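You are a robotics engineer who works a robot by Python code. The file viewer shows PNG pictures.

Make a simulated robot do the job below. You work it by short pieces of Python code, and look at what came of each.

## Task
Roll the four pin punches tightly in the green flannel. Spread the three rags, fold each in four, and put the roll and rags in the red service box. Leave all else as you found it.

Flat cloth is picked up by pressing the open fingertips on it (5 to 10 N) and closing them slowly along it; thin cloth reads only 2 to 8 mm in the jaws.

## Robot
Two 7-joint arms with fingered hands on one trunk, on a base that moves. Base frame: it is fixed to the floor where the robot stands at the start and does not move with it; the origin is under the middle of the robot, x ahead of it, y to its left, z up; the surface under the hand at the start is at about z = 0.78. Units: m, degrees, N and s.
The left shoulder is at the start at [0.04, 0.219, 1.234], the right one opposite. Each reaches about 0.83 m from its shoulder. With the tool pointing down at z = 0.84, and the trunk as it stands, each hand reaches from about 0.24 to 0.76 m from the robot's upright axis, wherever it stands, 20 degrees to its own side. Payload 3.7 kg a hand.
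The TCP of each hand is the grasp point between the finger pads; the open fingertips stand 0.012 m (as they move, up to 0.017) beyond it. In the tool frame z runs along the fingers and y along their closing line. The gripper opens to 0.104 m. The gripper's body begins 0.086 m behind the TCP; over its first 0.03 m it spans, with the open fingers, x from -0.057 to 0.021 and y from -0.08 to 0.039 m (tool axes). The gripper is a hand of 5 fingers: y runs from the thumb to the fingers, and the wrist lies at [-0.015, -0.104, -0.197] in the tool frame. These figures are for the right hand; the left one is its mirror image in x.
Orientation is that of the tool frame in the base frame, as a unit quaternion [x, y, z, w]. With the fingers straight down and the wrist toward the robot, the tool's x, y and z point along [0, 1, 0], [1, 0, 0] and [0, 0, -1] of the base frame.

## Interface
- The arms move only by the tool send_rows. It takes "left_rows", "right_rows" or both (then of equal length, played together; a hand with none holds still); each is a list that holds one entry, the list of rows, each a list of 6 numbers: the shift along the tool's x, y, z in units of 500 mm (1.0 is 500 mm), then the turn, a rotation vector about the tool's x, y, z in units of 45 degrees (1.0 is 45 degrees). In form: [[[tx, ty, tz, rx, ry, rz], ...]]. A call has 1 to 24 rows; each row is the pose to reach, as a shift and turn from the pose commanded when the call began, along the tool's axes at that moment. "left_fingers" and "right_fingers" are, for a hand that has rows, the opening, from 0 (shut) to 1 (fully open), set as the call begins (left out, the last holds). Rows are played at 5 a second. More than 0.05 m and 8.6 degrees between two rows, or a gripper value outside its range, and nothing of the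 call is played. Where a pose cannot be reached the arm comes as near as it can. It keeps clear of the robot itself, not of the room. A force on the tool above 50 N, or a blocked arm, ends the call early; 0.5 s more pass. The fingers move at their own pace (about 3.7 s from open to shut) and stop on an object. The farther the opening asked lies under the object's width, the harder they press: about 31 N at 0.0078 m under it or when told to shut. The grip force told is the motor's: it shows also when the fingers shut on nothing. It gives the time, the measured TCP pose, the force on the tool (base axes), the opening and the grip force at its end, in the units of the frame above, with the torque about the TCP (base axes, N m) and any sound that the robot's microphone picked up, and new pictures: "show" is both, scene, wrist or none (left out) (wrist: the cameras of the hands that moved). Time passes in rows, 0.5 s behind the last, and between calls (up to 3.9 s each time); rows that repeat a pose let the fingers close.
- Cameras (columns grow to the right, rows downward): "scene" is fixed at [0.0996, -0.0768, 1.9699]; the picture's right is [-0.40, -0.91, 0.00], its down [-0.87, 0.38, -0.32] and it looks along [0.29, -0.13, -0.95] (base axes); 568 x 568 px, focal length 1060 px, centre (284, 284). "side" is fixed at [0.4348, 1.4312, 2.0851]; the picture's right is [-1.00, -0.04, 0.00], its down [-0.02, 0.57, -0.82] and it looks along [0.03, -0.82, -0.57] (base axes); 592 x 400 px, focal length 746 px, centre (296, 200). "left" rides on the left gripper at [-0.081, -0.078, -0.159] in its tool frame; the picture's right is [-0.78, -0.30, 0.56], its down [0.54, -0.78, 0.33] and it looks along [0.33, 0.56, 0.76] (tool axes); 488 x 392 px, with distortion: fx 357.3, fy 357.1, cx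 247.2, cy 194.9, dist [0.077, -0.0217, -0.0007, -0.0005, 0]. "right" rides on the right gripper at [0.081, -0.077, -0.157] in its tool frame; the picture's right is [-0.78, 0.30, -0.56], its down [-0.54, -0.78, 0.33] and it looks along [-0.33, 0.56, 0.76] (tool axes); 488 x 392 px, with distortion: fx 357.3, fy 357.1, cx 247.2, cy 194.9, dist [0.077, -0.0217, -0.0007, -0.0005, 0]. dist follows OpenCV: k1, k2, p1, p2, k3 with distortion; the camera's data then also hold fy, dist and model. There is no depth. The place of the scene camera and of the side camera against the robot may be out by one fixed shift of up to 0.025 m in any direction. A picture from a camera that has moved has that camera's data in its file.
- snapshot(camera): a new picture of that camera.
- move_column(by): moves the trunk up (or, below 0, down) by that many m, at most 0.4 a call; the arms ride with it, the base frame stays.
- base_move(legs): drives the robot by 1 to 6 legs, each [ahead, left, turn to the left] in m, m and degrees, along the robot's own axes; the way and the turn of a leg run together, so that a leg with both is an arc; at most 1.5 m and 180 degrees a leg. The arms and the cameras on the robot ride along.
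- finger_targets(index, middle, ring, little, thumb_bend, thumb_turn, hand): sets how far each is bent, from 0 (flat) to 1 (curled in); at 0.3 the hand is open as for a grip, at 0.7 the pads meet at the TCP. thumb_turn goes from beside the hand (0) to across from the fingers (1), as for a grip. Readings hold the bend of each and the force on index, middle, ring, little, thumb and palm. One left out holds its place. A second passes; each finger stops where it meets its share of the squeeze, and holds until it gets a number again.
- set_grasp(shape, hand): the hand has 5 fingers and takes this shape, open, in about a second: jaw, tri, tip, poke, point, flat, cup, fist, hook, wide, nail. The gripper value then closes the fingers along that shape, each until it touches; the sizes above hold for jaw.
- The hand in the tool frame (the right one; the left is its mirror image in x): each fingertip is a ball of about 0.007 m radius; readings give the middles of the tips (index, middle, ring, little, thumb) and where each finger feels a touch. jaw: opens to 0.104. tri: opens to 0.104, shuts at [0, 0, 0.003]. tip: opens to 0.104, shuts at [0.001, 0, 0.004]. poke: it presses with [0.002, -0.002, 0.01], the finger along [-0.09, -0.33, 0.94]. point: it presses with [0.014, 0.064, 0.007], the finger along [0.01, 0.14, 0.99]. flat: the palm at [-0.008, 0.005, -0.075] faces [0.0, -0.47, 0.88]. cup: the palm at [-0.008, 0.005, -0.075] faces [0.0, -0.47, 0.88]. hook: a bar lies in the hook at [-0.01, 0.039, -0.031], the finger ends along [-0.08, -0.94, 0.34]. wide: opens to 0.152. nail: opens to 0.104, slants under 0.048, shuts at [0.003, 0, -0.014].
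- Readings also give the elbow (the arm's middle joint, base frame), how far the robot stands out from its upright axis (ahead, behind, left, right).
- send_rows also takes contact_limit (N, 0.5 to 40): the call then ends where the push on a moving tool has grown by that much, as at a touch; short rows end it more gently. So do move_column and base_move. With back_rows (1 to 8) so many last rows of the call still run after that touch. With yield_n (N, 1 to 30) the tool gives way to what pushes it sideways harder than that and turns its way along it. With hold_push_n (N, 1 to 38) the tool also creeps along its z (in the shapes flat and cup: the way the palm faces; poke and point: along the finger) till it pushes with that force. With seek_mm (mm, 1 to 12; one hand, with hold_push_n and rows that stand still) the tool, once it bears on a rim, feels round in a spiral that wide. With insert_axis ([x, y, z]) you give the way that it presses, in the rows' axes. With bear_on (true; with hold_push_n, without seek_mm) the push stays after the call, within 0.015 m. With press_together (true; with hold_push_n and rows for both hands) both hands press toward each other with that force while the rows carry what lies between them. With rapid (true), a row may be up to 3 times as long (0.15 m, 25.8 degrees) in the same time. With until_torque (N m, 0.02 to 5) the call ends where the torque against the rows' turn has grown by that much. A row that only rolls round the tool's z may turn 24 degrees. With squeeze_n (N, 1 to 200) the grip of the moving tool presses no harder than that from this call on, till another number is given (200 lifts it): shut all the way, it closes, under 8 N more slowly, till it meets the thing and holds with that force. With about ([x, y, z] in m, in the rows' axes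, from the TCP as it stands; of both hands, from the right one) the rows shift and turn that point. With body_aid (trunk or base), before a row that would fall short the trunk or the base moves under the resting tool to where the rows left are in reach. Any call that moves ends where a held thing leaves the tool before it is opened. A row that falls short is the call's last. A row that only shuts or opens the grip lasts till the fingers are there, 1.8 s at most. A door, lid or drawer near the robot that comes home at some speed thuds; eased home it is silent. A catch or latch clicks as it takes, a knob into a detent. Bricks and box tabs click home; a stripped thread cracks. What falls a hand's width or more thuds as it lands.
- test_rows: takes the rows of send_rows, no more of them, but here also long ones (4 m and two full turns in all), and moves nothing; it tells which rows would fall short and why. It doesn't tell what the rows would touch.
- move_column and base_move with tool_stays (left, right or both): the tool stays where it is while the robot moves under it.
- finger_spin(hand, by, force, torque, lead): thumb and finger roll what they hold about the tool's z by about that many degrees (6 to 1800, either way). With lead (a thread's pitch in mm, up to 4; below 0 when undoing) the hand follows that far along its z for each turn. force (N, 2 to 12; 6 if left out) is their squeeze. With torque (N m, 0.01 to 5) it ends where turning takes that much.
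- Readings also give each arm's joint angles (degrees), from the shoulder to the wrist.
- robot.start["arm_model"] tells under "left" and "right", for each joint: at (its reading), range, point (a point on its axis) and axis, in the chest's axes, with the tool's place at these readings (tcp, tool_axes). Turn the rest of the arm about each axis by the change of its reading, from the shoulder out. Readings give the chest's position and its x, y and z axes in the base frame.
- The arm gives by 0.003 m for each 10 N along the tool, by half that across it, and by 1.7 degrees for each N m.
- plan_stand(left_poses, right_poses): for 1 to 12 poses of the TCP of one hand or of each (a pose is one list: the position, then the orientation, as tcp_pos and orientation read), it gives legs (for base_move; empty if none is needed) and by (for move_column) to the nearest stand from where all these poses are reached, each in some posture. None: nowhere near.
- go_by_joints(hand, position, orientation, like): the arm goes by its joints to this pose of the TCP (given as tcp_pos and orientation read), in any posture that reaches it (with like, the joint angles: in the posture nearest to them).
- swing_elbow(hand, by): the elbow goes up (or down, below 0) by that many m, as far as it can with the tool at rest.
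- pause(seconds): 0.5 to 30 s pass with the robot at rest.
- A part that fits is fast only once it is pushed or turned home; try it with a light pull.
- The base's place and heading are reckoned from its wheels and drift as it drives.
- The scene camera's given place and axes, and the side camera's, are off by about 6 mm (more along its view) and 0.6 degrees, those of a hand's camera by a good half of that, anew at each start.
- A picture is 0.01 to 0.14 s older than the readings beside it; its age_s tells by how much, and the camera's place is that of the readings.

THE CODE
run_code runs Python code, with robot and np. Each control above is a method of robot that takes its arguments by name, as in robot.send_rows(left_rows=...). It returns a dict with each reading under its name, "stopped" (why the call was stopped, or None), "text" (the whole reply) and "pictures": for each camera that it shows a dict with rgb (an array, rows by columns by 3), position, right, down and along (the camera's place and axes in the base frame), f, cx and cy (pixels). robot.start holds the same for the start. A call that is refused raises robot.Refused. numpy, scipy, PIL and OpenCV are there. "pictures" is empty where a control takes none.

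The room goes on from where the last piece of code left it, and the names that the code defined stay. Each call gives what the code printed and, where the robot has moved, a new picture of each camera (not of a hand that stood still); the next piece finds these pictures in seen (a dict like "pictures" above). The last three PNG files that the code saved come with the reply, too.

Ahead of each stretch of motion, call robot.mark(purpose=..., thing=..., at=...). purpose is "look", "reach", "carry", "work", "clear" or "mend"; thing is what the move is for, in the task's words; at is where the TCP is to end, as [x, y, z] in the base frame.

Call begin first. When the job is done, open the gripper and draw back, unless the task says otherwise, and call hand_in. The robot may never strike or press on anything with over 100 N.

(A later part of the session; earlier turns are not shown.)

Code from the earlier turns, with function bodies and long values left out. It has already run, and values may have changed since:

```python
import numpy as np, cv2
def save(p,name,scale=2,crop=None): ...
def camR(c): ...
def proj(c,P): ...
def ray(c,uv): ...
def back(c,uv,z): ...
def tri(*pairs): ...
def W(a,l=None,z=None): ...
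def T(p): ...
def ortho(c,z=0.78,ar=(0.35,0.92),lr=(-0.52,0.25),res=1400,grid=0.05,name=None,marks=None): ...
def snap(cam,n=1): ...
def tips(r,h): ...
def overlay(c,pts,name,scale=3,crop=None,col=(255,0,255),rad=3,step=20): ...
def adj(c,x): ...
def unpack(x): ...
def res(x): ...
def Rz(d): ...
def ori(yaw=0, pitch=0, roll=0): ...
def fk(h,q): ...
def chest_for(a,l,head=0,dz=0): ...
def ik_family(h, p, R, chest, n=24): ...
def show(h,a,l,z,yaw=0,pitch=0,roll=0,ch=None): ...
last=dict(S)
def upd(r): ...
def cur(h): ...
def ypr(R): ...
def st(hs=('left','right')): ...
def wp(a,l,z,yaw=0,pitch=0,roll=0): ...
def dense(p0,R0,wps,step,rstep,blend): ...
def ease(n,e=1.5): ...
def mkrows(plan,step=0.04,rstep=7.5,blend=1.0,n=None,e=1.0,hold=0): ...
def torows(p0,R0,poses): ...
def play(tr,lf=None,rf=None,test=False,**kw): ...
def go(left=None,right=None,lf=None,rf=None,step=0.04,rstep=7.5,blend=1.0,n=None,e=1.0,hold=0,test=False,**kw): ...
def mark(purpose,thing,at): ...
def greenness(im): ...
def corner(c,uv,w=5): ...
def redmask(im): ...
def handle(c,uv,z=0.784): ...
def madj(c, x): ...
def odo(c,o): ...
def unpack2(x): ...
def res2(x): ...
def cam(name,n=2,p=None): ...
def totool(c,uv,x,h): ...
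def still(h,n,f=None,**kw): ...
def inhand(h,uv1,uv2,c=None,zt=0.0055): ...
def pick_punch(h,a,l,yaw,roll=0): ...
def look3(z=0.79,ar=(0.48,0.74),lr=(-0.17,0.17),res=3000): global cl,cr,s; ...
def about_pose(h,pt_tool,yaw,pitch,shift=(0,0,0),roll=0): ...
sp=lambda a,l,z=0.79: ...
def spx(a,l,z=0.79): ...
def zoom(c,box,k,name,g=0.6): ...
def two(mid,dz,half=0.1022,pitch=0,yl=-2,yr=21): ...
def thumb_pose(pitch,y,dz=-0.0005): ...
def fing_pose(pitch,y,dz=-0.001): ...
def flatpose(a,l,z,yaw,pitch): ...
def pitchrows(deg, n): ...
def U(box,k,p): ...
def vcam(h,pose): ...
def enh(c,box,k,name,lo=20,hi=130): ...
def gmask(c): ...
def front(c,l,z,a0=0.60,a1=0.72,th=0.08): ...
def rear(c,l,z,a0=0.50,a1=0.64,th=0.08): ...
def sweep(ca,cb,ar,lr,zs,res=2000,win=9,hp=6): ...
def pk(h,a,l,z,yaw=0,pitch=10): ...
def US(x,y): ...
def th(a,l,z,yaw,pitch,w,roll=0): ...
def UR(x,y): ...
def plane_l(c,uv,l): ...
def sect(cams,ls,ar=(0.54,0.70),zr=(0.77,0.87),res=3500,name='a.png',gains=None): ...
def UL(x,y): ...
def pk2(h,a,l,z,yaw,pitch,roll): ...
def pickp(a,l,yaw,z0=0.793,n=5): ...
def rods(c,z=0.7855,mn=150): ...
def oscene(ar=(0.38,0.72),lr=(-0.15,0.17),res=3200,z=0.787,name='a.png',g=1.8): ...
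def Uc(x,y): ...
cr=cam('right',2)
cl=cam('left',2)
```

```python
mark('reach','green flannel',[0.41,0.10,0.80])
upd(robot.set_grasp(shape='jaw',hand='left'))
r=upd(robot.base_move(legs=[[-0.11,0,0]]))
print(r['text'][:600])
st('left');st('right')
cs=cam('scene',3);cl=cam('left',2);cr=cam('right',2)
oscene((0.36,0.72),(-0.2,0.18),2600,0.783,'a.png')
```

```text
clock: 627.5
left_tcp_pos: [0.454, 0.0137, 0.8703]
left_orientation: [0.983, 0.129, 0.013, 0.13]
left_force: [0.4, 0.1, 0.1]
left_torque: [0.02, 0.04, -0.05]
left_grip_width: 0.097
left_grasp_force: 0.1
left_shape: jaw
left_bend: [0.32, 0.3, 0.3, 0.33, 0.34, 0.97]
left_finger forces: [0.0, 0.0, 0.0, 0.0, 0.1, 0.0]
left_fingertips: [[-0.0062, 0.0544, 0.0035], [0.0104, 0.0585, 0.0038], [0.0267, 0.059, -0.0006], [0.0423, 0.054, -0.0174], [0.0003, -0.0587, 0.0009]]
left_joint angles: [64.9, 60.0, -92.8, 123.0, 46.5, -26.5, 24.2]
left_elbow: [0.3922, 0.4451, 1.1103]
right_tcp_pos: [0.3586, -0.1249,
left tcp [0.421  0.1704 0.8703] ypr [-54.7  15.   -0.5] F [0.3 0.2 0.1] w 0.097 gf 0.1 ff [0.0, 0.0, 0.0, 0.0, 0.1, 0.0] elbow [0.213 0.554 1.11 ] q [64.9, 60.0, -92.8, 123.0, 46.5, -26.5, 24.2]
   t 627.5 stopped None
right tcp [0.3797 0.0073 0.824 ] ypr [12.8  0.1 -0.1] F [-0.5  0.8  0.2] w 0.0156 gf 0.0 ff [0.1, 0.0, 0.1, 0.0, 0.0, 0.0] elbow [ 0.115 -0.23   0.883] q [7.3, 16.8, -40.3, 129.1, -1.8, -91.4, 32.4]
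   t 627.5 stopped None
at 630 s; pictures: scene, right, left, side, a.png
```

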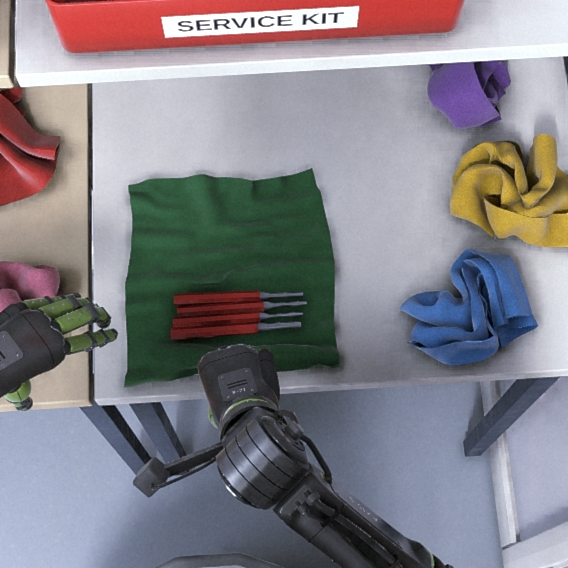

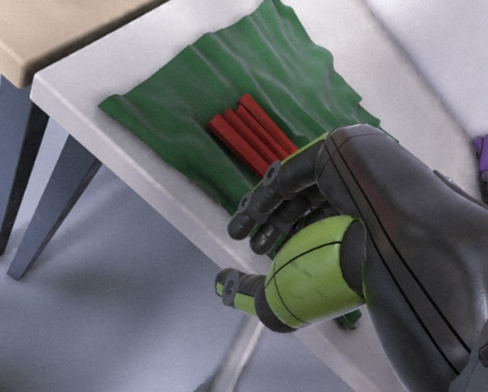

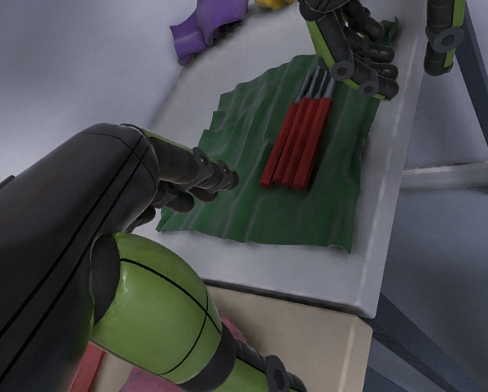

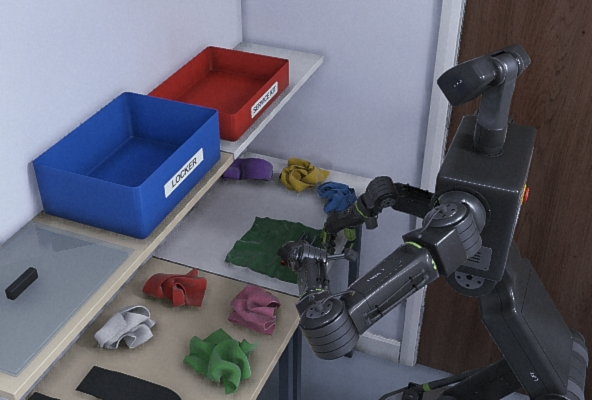

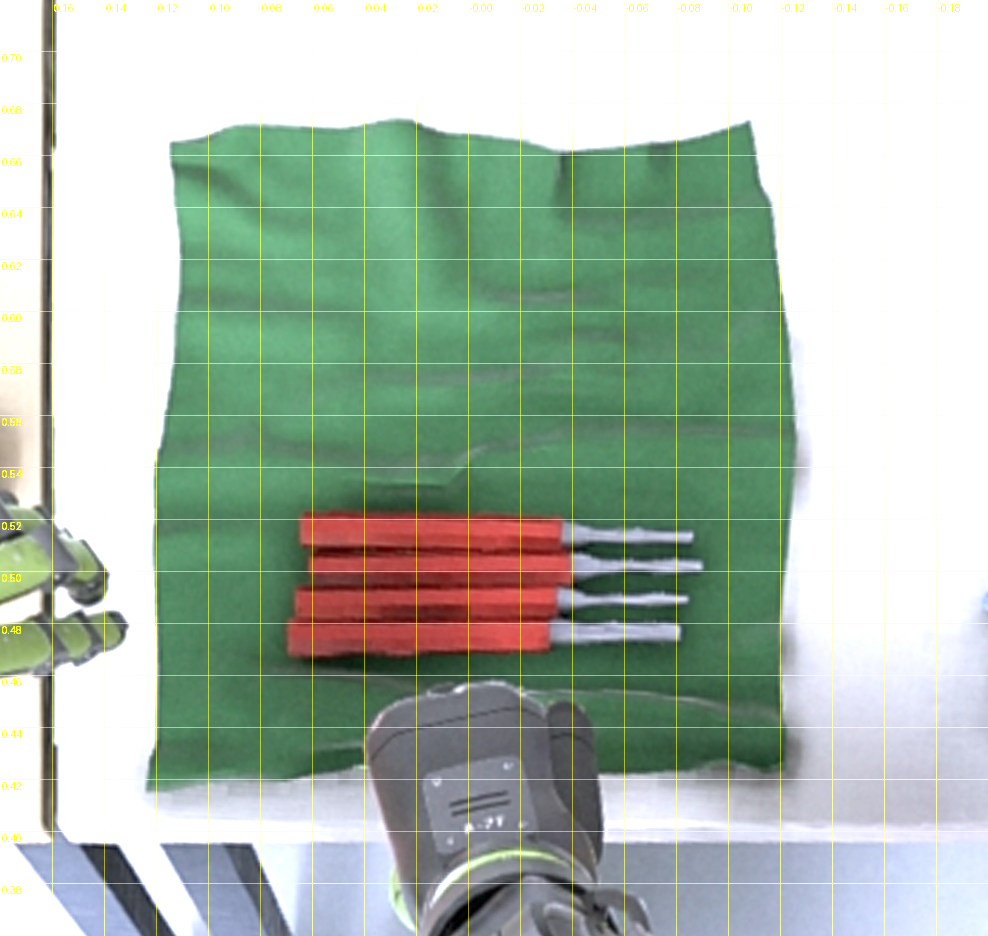

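```python
CH=chest_for(0.0195,0.068,0,-0.05)
print('cloth NL',T(back(cl,(351,253),0.781)).round(4),T(back(cr,(99,105),0.781)).round(4))
print('bench edge L',[T(back(cl,uv,0.778)).round(4) for uv in [(374,310),(392,220),(411,100)]])
print('bench edge R',[T(back(cr,uv,0.778)).round(4) for uv in [(35,82),(120,160),(200,232),(330,350)]])
rods(cl);rods(cr);rods(cs)
enh(cl,(300,0,460,330),4,'a.png',15,170)
enh(cr,(0,40,400,392),3,'b.png',15,190)
```

```text
cloth NL [0.4158 0.1221 0.781 ] [0.4156 0.1227 0.781 ]
bench edge L [array([0.3937, 0.1577, 0.778 ]), array([0.393 , 0.0939, 0.778 ]), array([ 0.3975, -0.0191,  0.778 ])]
bench edge R [array([0.3992, 0.1528, 0.778 ]), array([0.3984, 0.0904, 0.778 ]), array([0.3988, 0.0222, 0.778 ]), array([ 0.4003, -0.1103,  0.778 ])]
1 [ 260   97   72   93 3770] {'c': array([0.4985, 0.0083]), 'ang': np.float64(94.1), 'len': np.float64(0.1164), 'wid': np.float64(0.0552)}
2 [ 70 343  35  49 914] {'c': array([0.671 , 0.2653]), 'ang': np.float64(132.7), 'len': np.float64(0.0517), 'wid': np.float64(0.0411)}
1 [ 208   94   90   84 3666] {'c': array([0.4941, 0.0352]), 'ang': np.float64(132.4), 'len': np.float64(0.0823), 'wid': np.float64(0.062)}
1 [   46     0   417    53 12985] {'c': array([ 0.8834, -0.0504]), 'ang': np.float64(87.8), 'len': np.float64(0.5186), 'wid': np.float64(0.0683)}
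2 [   0   87   59  119 4129] {'c': array([0.7298, 0.2462]), 'ang': np.float64(9.3), 'len': np.float64(0.1501), 'wid': np.float64(0.067)}
9 [  0 272  25  26 169] {'c': array([0.5455, 0.252 ]), 'ang': np.float64(38.4), 'len': np.float64(0.0412), 'wid': np.float64(0.0101)}
10 [ 170  291   95   49 3768] {'c': array([0.4945, 0.015 ]), 'ang': np.float64(93.1), 'len': np.float64(0.1057), 'wid': np.float64(0.0521)}
at 630 s; pictures: a.png, b.png
```

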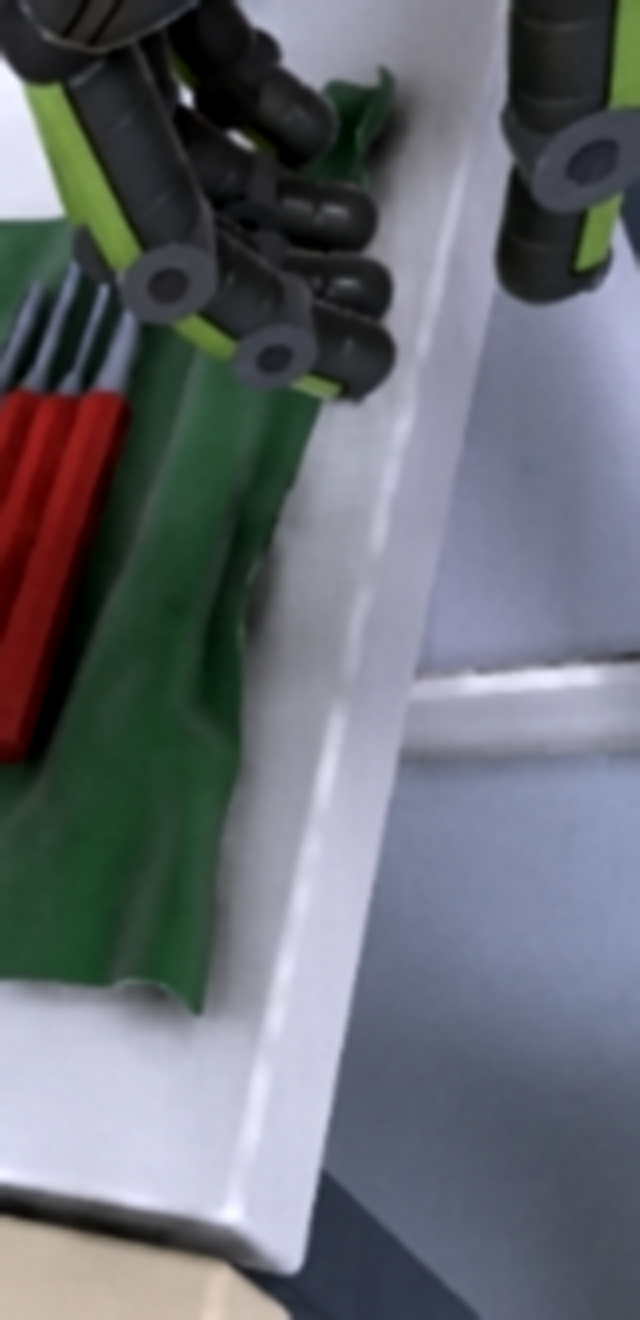

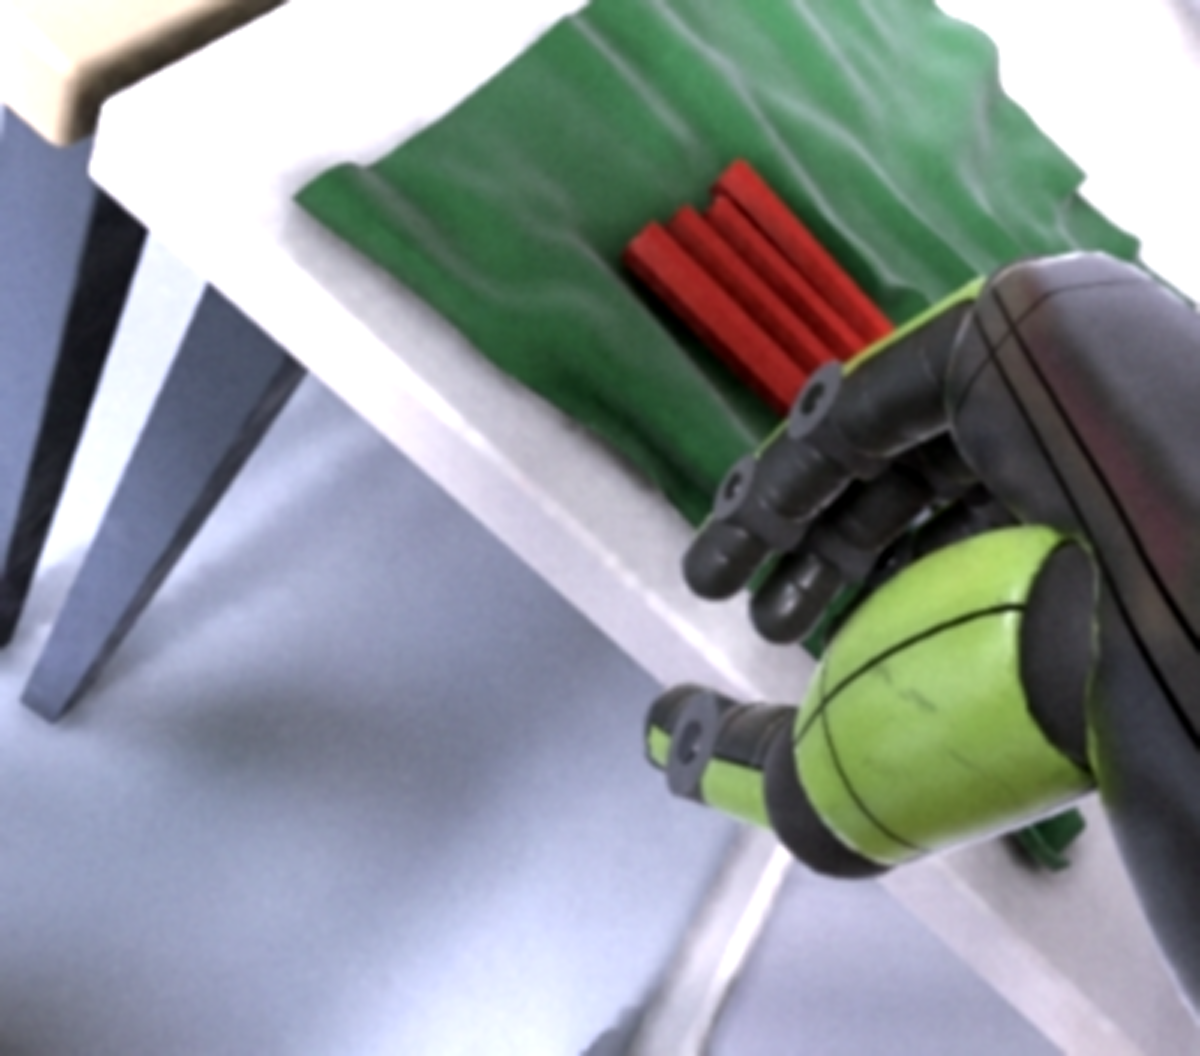

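```python
def fi(a,l,z,yaw,pitch,roll,w):
    R=ori(yaw,pitch,roll);return (W(a,l,z)-R@np.array([0,w/2+0.007,0.004]),R)
w0=0.073
Lp=[fi(0.425,0.112,0.86,-12,42,0,w0),fi(0.441,0.103,0.80,-8,45,0,w0)]
Rp=[fi(0.425,-0.095,0.86,8,42,0,w0),fi(0.445,-0.100,0.80,8,45,0,w0)]
r=go(left=Lp,right=Rp,test=True)
```

```text
['every row is in reach', 'left fingertips at the last pose, as now bent (base frame): [[0.454, -0.066, 0.81], [0.464, -0.053, 0.811], [0.469, -0.037, 0.814], [0.464, -0.016, 0.825], [0.384, -0.022, 0.73]]', 'right fingertips at the last pose, as now bent (base frame): [[0.364, -0.238, 0.78], [0.36, -0.255, 0.78], [0.354, -0.27, 0.783], [0.344, -0.284, 0.793], [0.341, -0.239, 0.759]]']
at 632 s; pictures: scene, side
```

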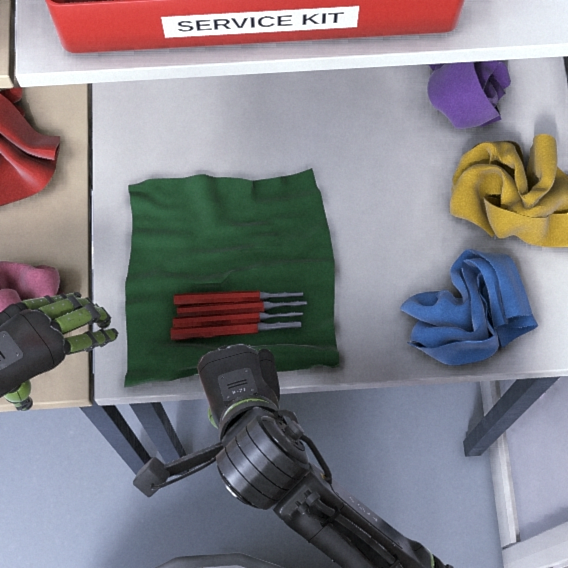

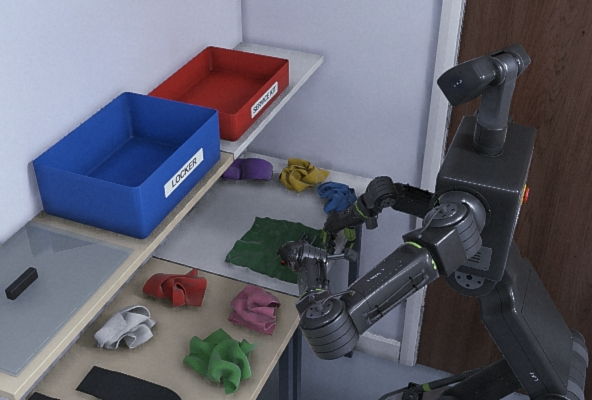

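```python
mark('reach','green flannel',[0.41,0.105,0.77])
r=go(left=Lp[:1],right=Rp[:1],lf=0.69,rf=0.69,n=9)
st('left');st('right')
r=go(left=[Lp[1]+(0.02,)],right=[Rp[1]+(0.02,)])
st('left');st('right')
print(T(tips(last,'left').T).T.round(4));print(T(tips(last,'right').T).T.round(4))
cl=cam('left',2);cr=cam('right',2)
enh(cl,(100,60,488,392),2.5,'b.png',15,170)
enh(cr,(0,60,388,392),2.5,'c.png',15,190)
```

```text
left tcp [0.3911 0.1189 0.8335] ypr [-12.3  42.    0.2] F [ 0.5  0.4 -0.4] w 0.071 gf 0.0 ff [0.0, 0.1, 0.0, 0.0, 0.1, 0.0] elbow [0.085 0.452 0.915] q [4.4, 34.3, -66.3, 123.5, -58.2, -59.4, 79.8]
   t 635.2 stopped None
right tcp [ 0.3901 -0.1     0.8342] ypr [ 7.8 42.   0.1] F [0.  0.2 0.3] w 0.0725 gf 0.1 ff [0.1, 0.0, 0.1, 0.0, 0.1, 0.0] elbow [-0.066 -0.295  0.932] q [-30.4, 28.1, -19.5, 128.6, -52.5, -26.3, 67.3]
   t 635.2 stopped None
left tcp [0.4074 0.1071 0.7725] ypr [-8.1 45.   0.2] F [ 0.8  0.3 -0.4] w 0.071 gf 0.2 ff [0.0, 0.0, 0.1, 0.0, 0.1, 0.0] elbow [0.078 0.414 0.895] q [2.9, 26.6, -66.4, 106.2, -71.9, -57.8, 93.4]
   t 636.7 stopped None
right tcp [ 0.412  -0.1043  0.7715] ypr [ 8.1 44.9 -0.1] F [-0.1 -0.   0.3] w 0.0725 gf 0.1 ff [0.1, 0.0, 0.0, 0.0, 0.0, 0.0] elbow [-0.082 -0.177  0.902] q [-30.2, 4.7, -3.6, 111.7, -74.5, 2.6, 76.3]
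   t 636.7 stopped None
[[0.4396 0.0961 0.7994]
 [0.4413 0.1138 0.8007]
 [0.4408 0.1298 0.8031]
 [0.4353 0.1449 0.8145]
 [0.3787 0.1114 0.7393]]
[[ 0.4432 -0.0938  0.7979]
 [ 0.4458 -0.1109  0.799 ]
 [ 0.4469 -0.1275  0.8021]
 [ 0.4398 -0.1427  0.8117]
 [ 0.3827 -0.1079  0.7379]]
at 637 s; pictures: scene, right, left, side, b.png, c.png
```

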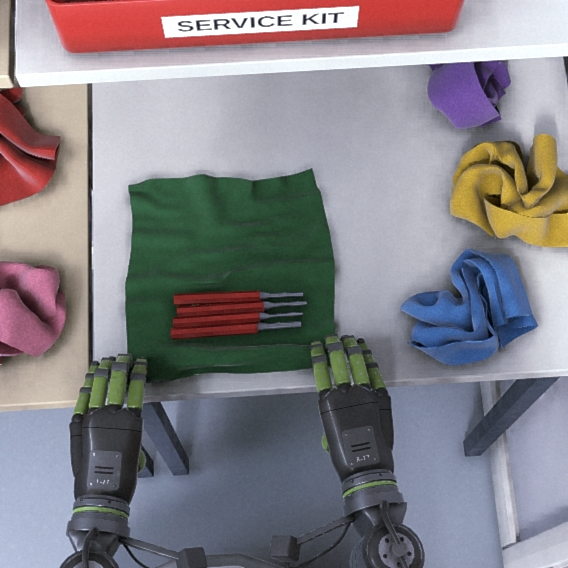

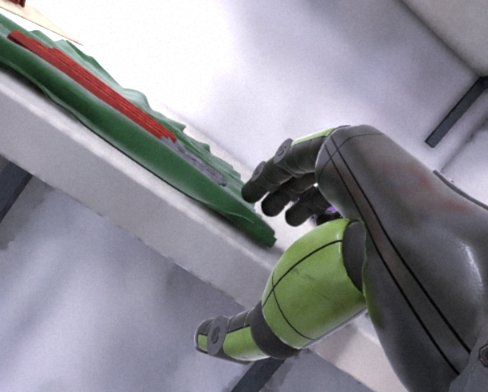

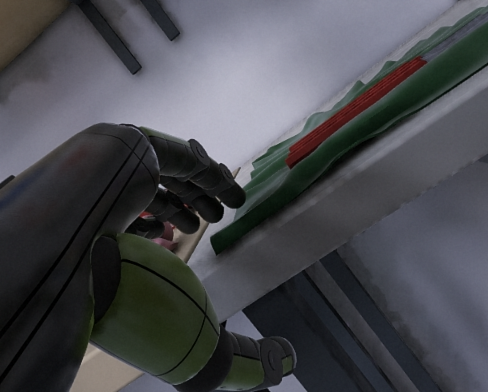

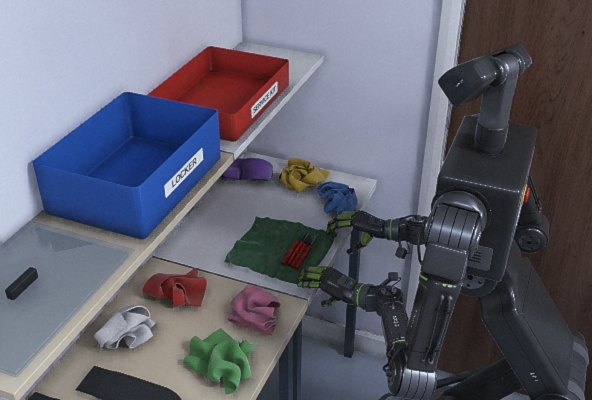

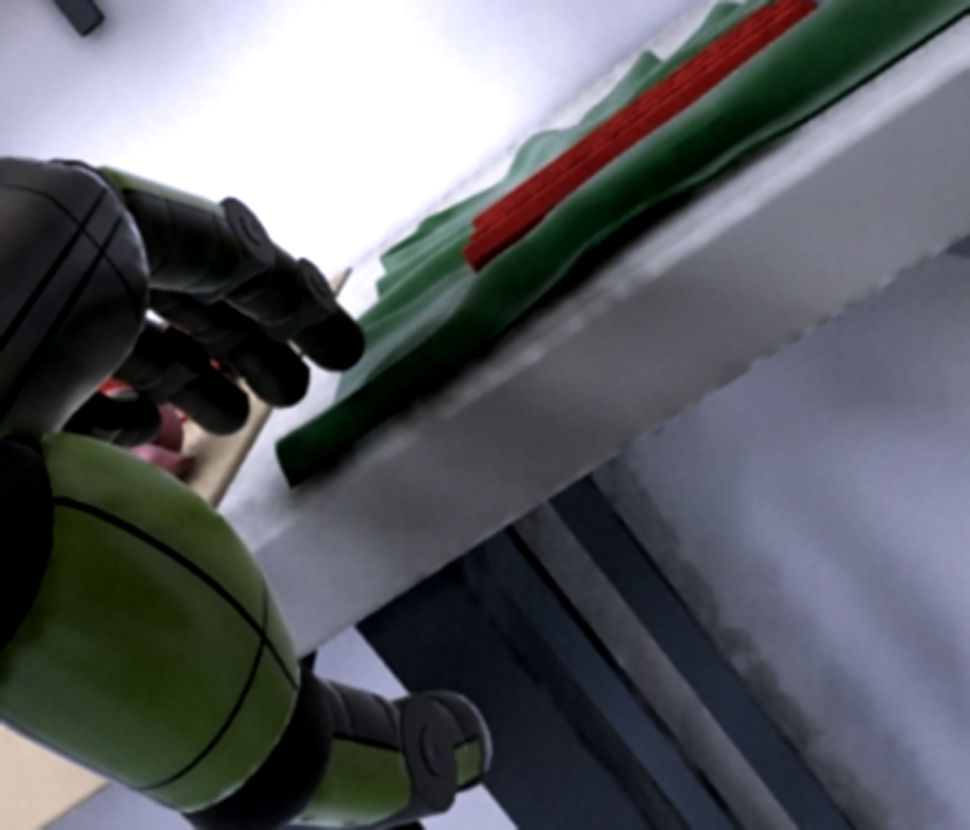

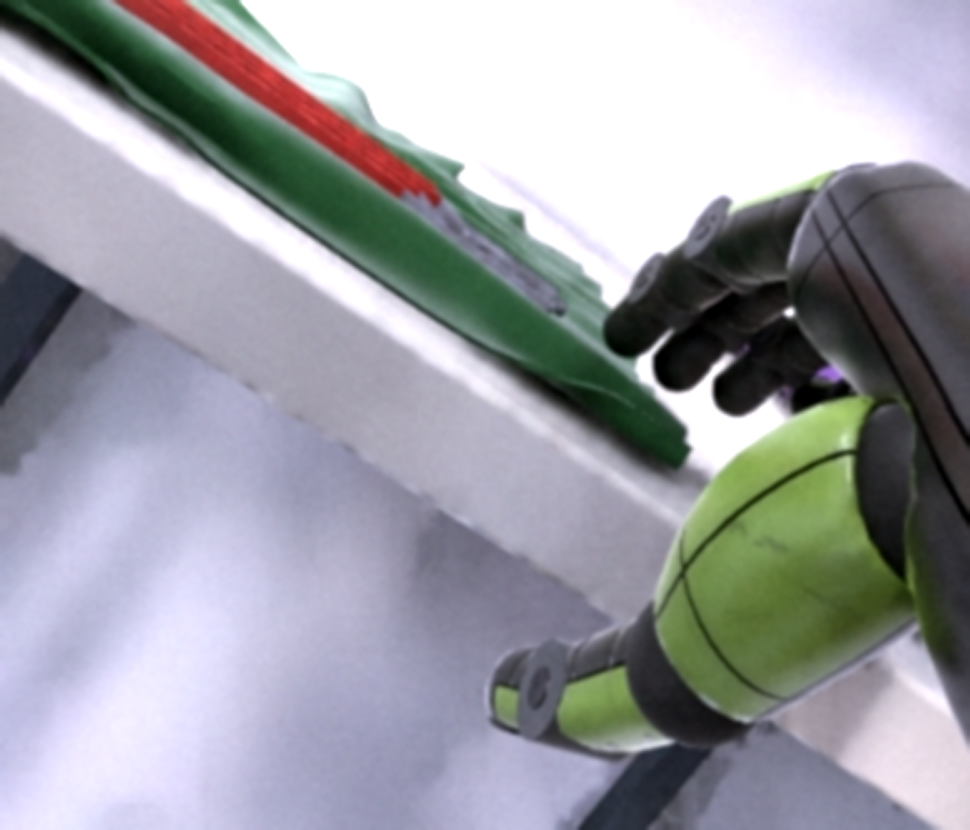

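```python
mark('work','green flannel',[0.375,0.105,0.76])
r=go(left=[fi(0.441,0.101,0.7905,-8,45,0,w0)+(0.005,)],right=[fi(0.444,-0.099,0.7875,8,45,0,w0)+(0.005,)],contact_limit=4)
r=still(['left','right'],3,None,hold_push_n=3.5)
st('left');st('right')
tl=T(tips(last,'left').T).T;tr=T(tips(last,'right').T).T;print(tl[:2].round(4),tr[:2].round(4))
def shift(h,da,dl,dz,step=0.04):
    p,R=cur(h);return (p+W(da,dl,dz)-W(0,0,0),R,step)
r=go(left=[shift('left',0.408-tl[0][0],0,0,0.008)],right=[shift('right',0.409-tr[0][0],0,0,0.008)],hold_push_n=3.5)
st('left');st('right')
tl=T(tips(last,'left').T).T;tr=T(tips(last,'right').T).T;print(tl.round(4),tr.round(4))
cl=cam('left',2);cr=cam('right',2);cs=cam('scene',3)
oscene((0.34,0.68),(-0.17,0.17),2800,0.783,'a.png')
enh(cl,(100,60,488,392),2.5,'b.png',15,170)
enh(cr,(0,60,388,392),2.5,'c.png',15,190)
```

```text
left tcp [0.4097 0.1064 0.7608] ypr [-7.6 45.1 -0.6] F [0.2 0.5 1.3] w 0.0712 gf 0.0 ff [0.0, 0.0, 0.0, 0.0, 0.0, 0.0] elbow [0.08  0.41  0.893] q [3.1, 25.9, -66.5, 103.2, -73.4, -57.1, 96.4]
   t 638.8 stopped None
right tcp [ 0.4125 -0.1036  0.7583] ypr [ 8.1 45.  -0. ] F [0.2 0.3 0.9] w 0.0728 gf 0.1 ff [0.0, 0.0, 0.0, 0.1, 0.1, 0.0] elbow [-0.08  -0.143  0.9  ] q [-29.7, -1.8, 1.2, 108.6, -73.6, 9.8, 71.0]
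   t 638.8 stopped None
[[0.442  0.0957 0.7878]
 [0.4438 0.1131 0.7901]] [[ 0.4437 -0.0931  0.7847]
 [ 0.4463 -0.1102  0.7859]]
left tcp [0.3873 0.1039 0.7577] ypr [-7.4 46.1 -0.7] F [ 3.4 -0.1 10.6] w 0.0746 gf 0.0 ff [0.0, 0.3, 0.0, 0.0, 0.0, 0.0] elbow [0.066 0.409 0.892] q [0.5, 25.9, -67.8, 103.3, -78.0, -58.9, 98.6]
   t 640.6 stopped None
right tcp [ 0.3857 -0.1014  0.7555] ypr [ 8.1 45.9 -0.1] F [1.1 1.4 8.6] w 0.0767 gf 0.3 ff [0.1, 0.0, 0.0, 0.1, 0.0, 0.0] elbow [-0.098 -0.108  0.914] q [-33.7, -8.4, 6.2, 109.4, -69.5, 18.1, 62.7]
   t 640.6 stopped None
[[0.4216 0.0932 0.7887]
 [0.4236 0.1101 0.7866]
 [0.4202 0.1271 0.7886]
 [0.4144 0.1423 0.7997]
 [0.3592 0.1078 0.7239]] [[ 0.4195 -0.0908  0.7859]
 [ 0.4215 -0.1076  0.7857]
 [ 0.4202 -0.1247  0.7866]
 [ 0.4129 -0.1399  0.7961]
 [ 0.3571 -0.105   0.7214]]
at 641 s; pictures: scene, right, left, side, a.png, b.png, c.png
```

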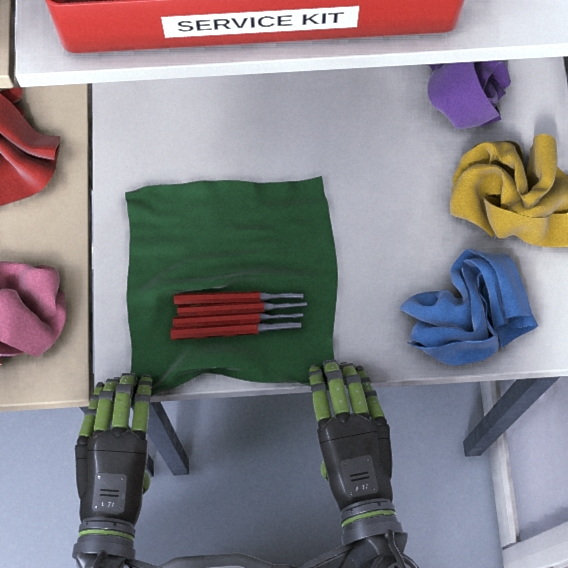

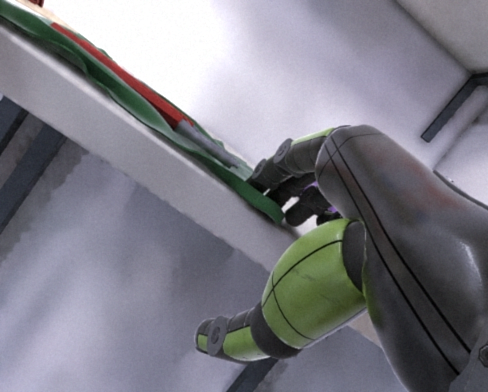

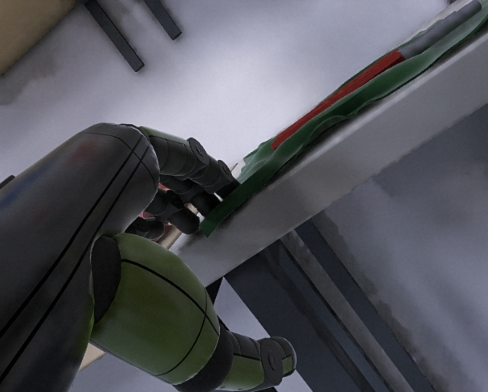

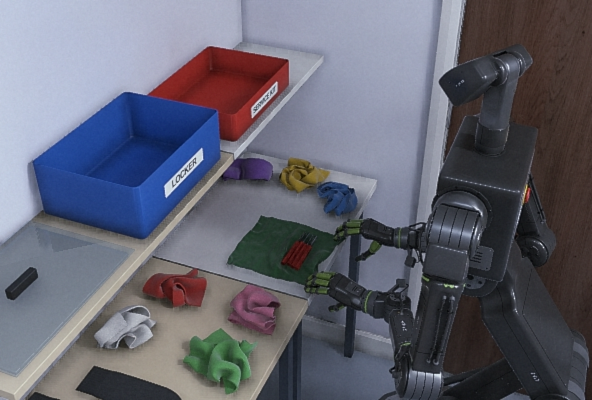

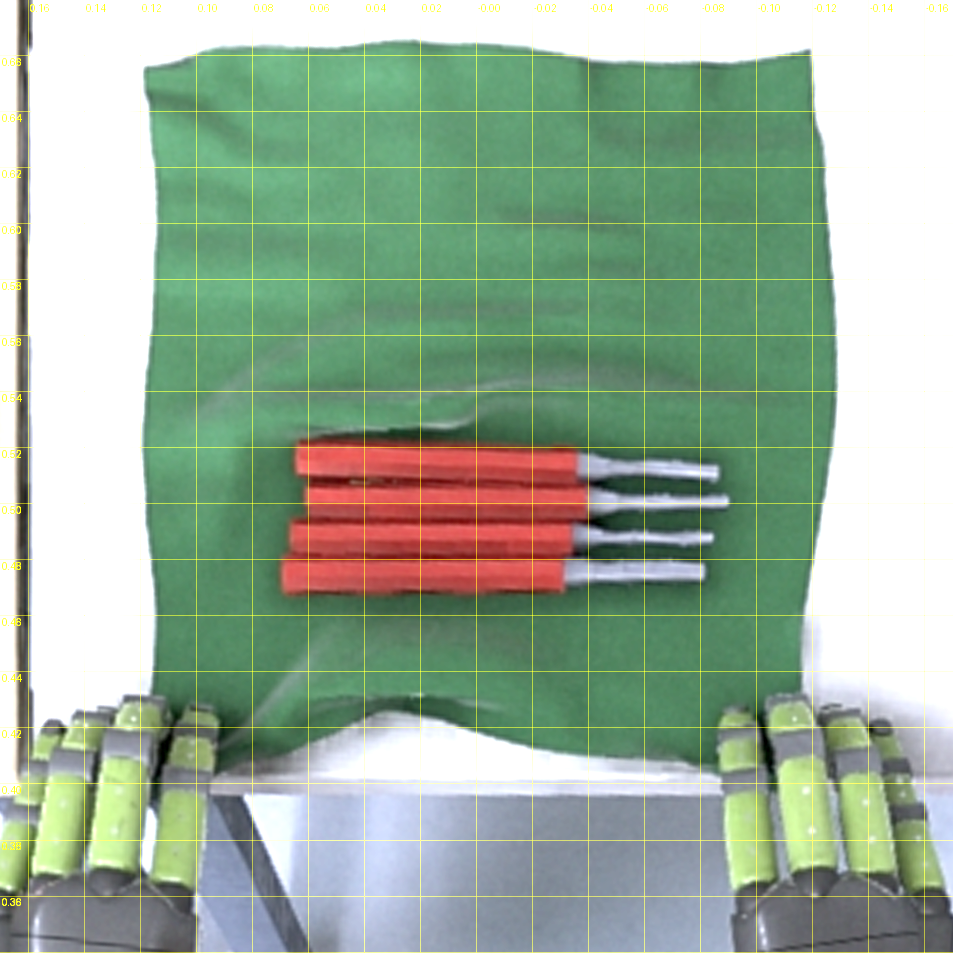

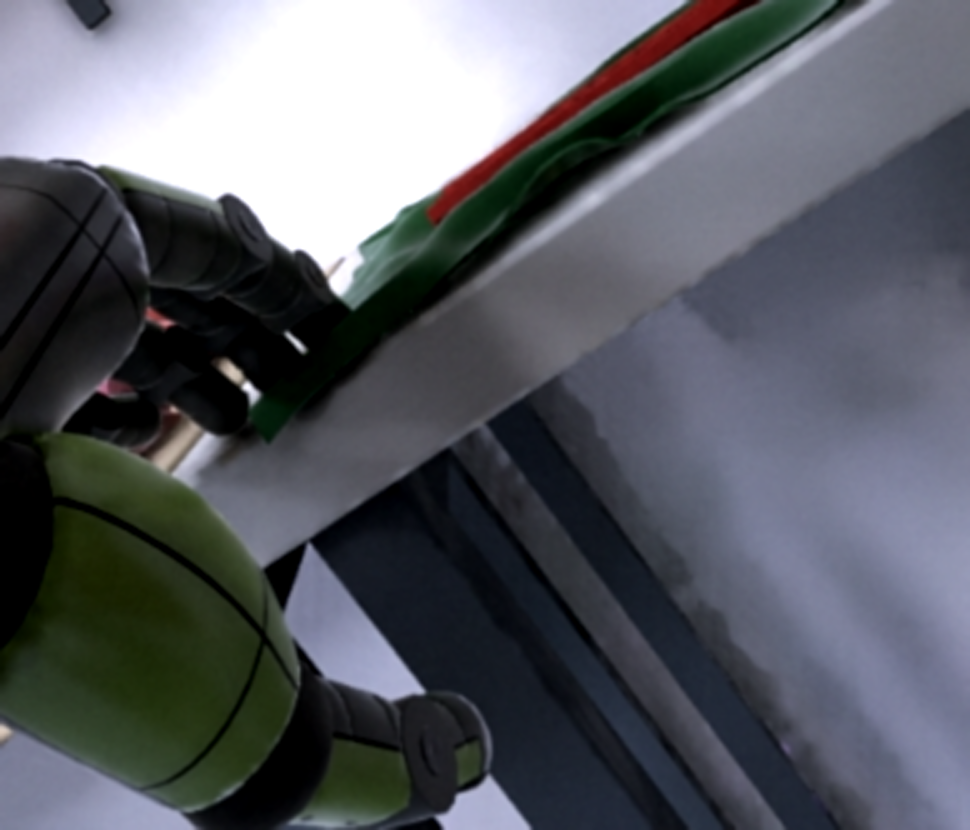

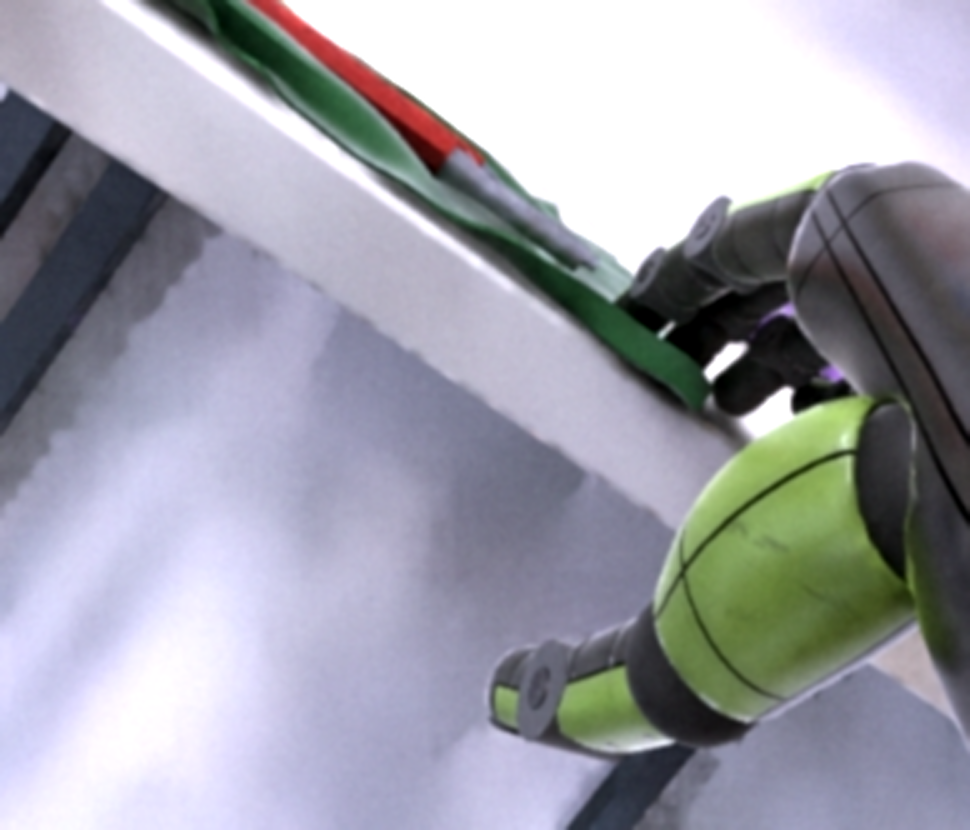

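```python
def tshift(h,dy,da=0,dl=0,dz=0):
    p,R=cur(h);return (p+R@np.array([0,dy,0])+W(da,dl,dz)-W(0,0,0),R)
r=go(left=[tshift('left',0.0213,-0.014,0.002,0.0008)],right=[tshift('right',0.0213,-0.013,-0.002,0.0005)],lf=0.28,rf=0.28,n=8,e=0,squeeze_n=20)
st('left');st('right')
tl=T(tips(last,'left').T).T;tr=T(tips(last,'right').T).T;print(tl.round(4),tr.round(4))
cl=cam('left',2);cr=cam('right',2);cs=cam('scene',3)
oscene((0.34,0.68),(-0.17,0.17),2800,0.783,'a.png')
enh(cl,(150,120,400,350),4,'b.png',10,130)
enh(cr,(100,120,350,350),4,'c.png',10,160)
```

```text
left tcp [0.387  0.1041 0.7695] ypr [-7.5 45.3 -0.6] F [ 2.4 -0.3  4.5] w 0.0377 gf 5.0 ff [0.0, 0.0, 0.4, 0.0, 0.1, 0.0] elbow [0.065 0.413 0.894] q [0.2, 26.5, -67.2, 106.6, -75.4, -58.9, 94.9]
   t 642.7 stopped None
right tcp [ 0.3876 -0.1019  0.7683] ypr [ 8.1 45.4  0. ] F [1.8 0.8 4.6] w 0.0335 gf 0.0 ff [0.1, 0.0, 0.0, 0.0, 0.1, 0.0] elbow [-0.103 -0.151  0.913] q [-34.6, 0.0, -0.5, 112.5, -58.6, 8.3, 57.0]
   t 642.7 stopped None
[[0.4106 0.094  0.7892]
 [0.413  0.112  0.7891]
 [0.4091 0.1282 0.7878]
 [0.4037 0.1442 0.7963]
 [0.376  0.1054 0.7562]] [[ 0.4087 -0.0918  0.7846]
 [ 0.4113 -0.11    0.7852]
 [ 0.4073 -0.1271  0.7846]
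 [ 0.4024 -0.1435  0.7949]
 [ 0.3774 -0.1023  0.7557]]
at 644 s; pictures: scene, right, left, side, a.png, b.png, c.png
```

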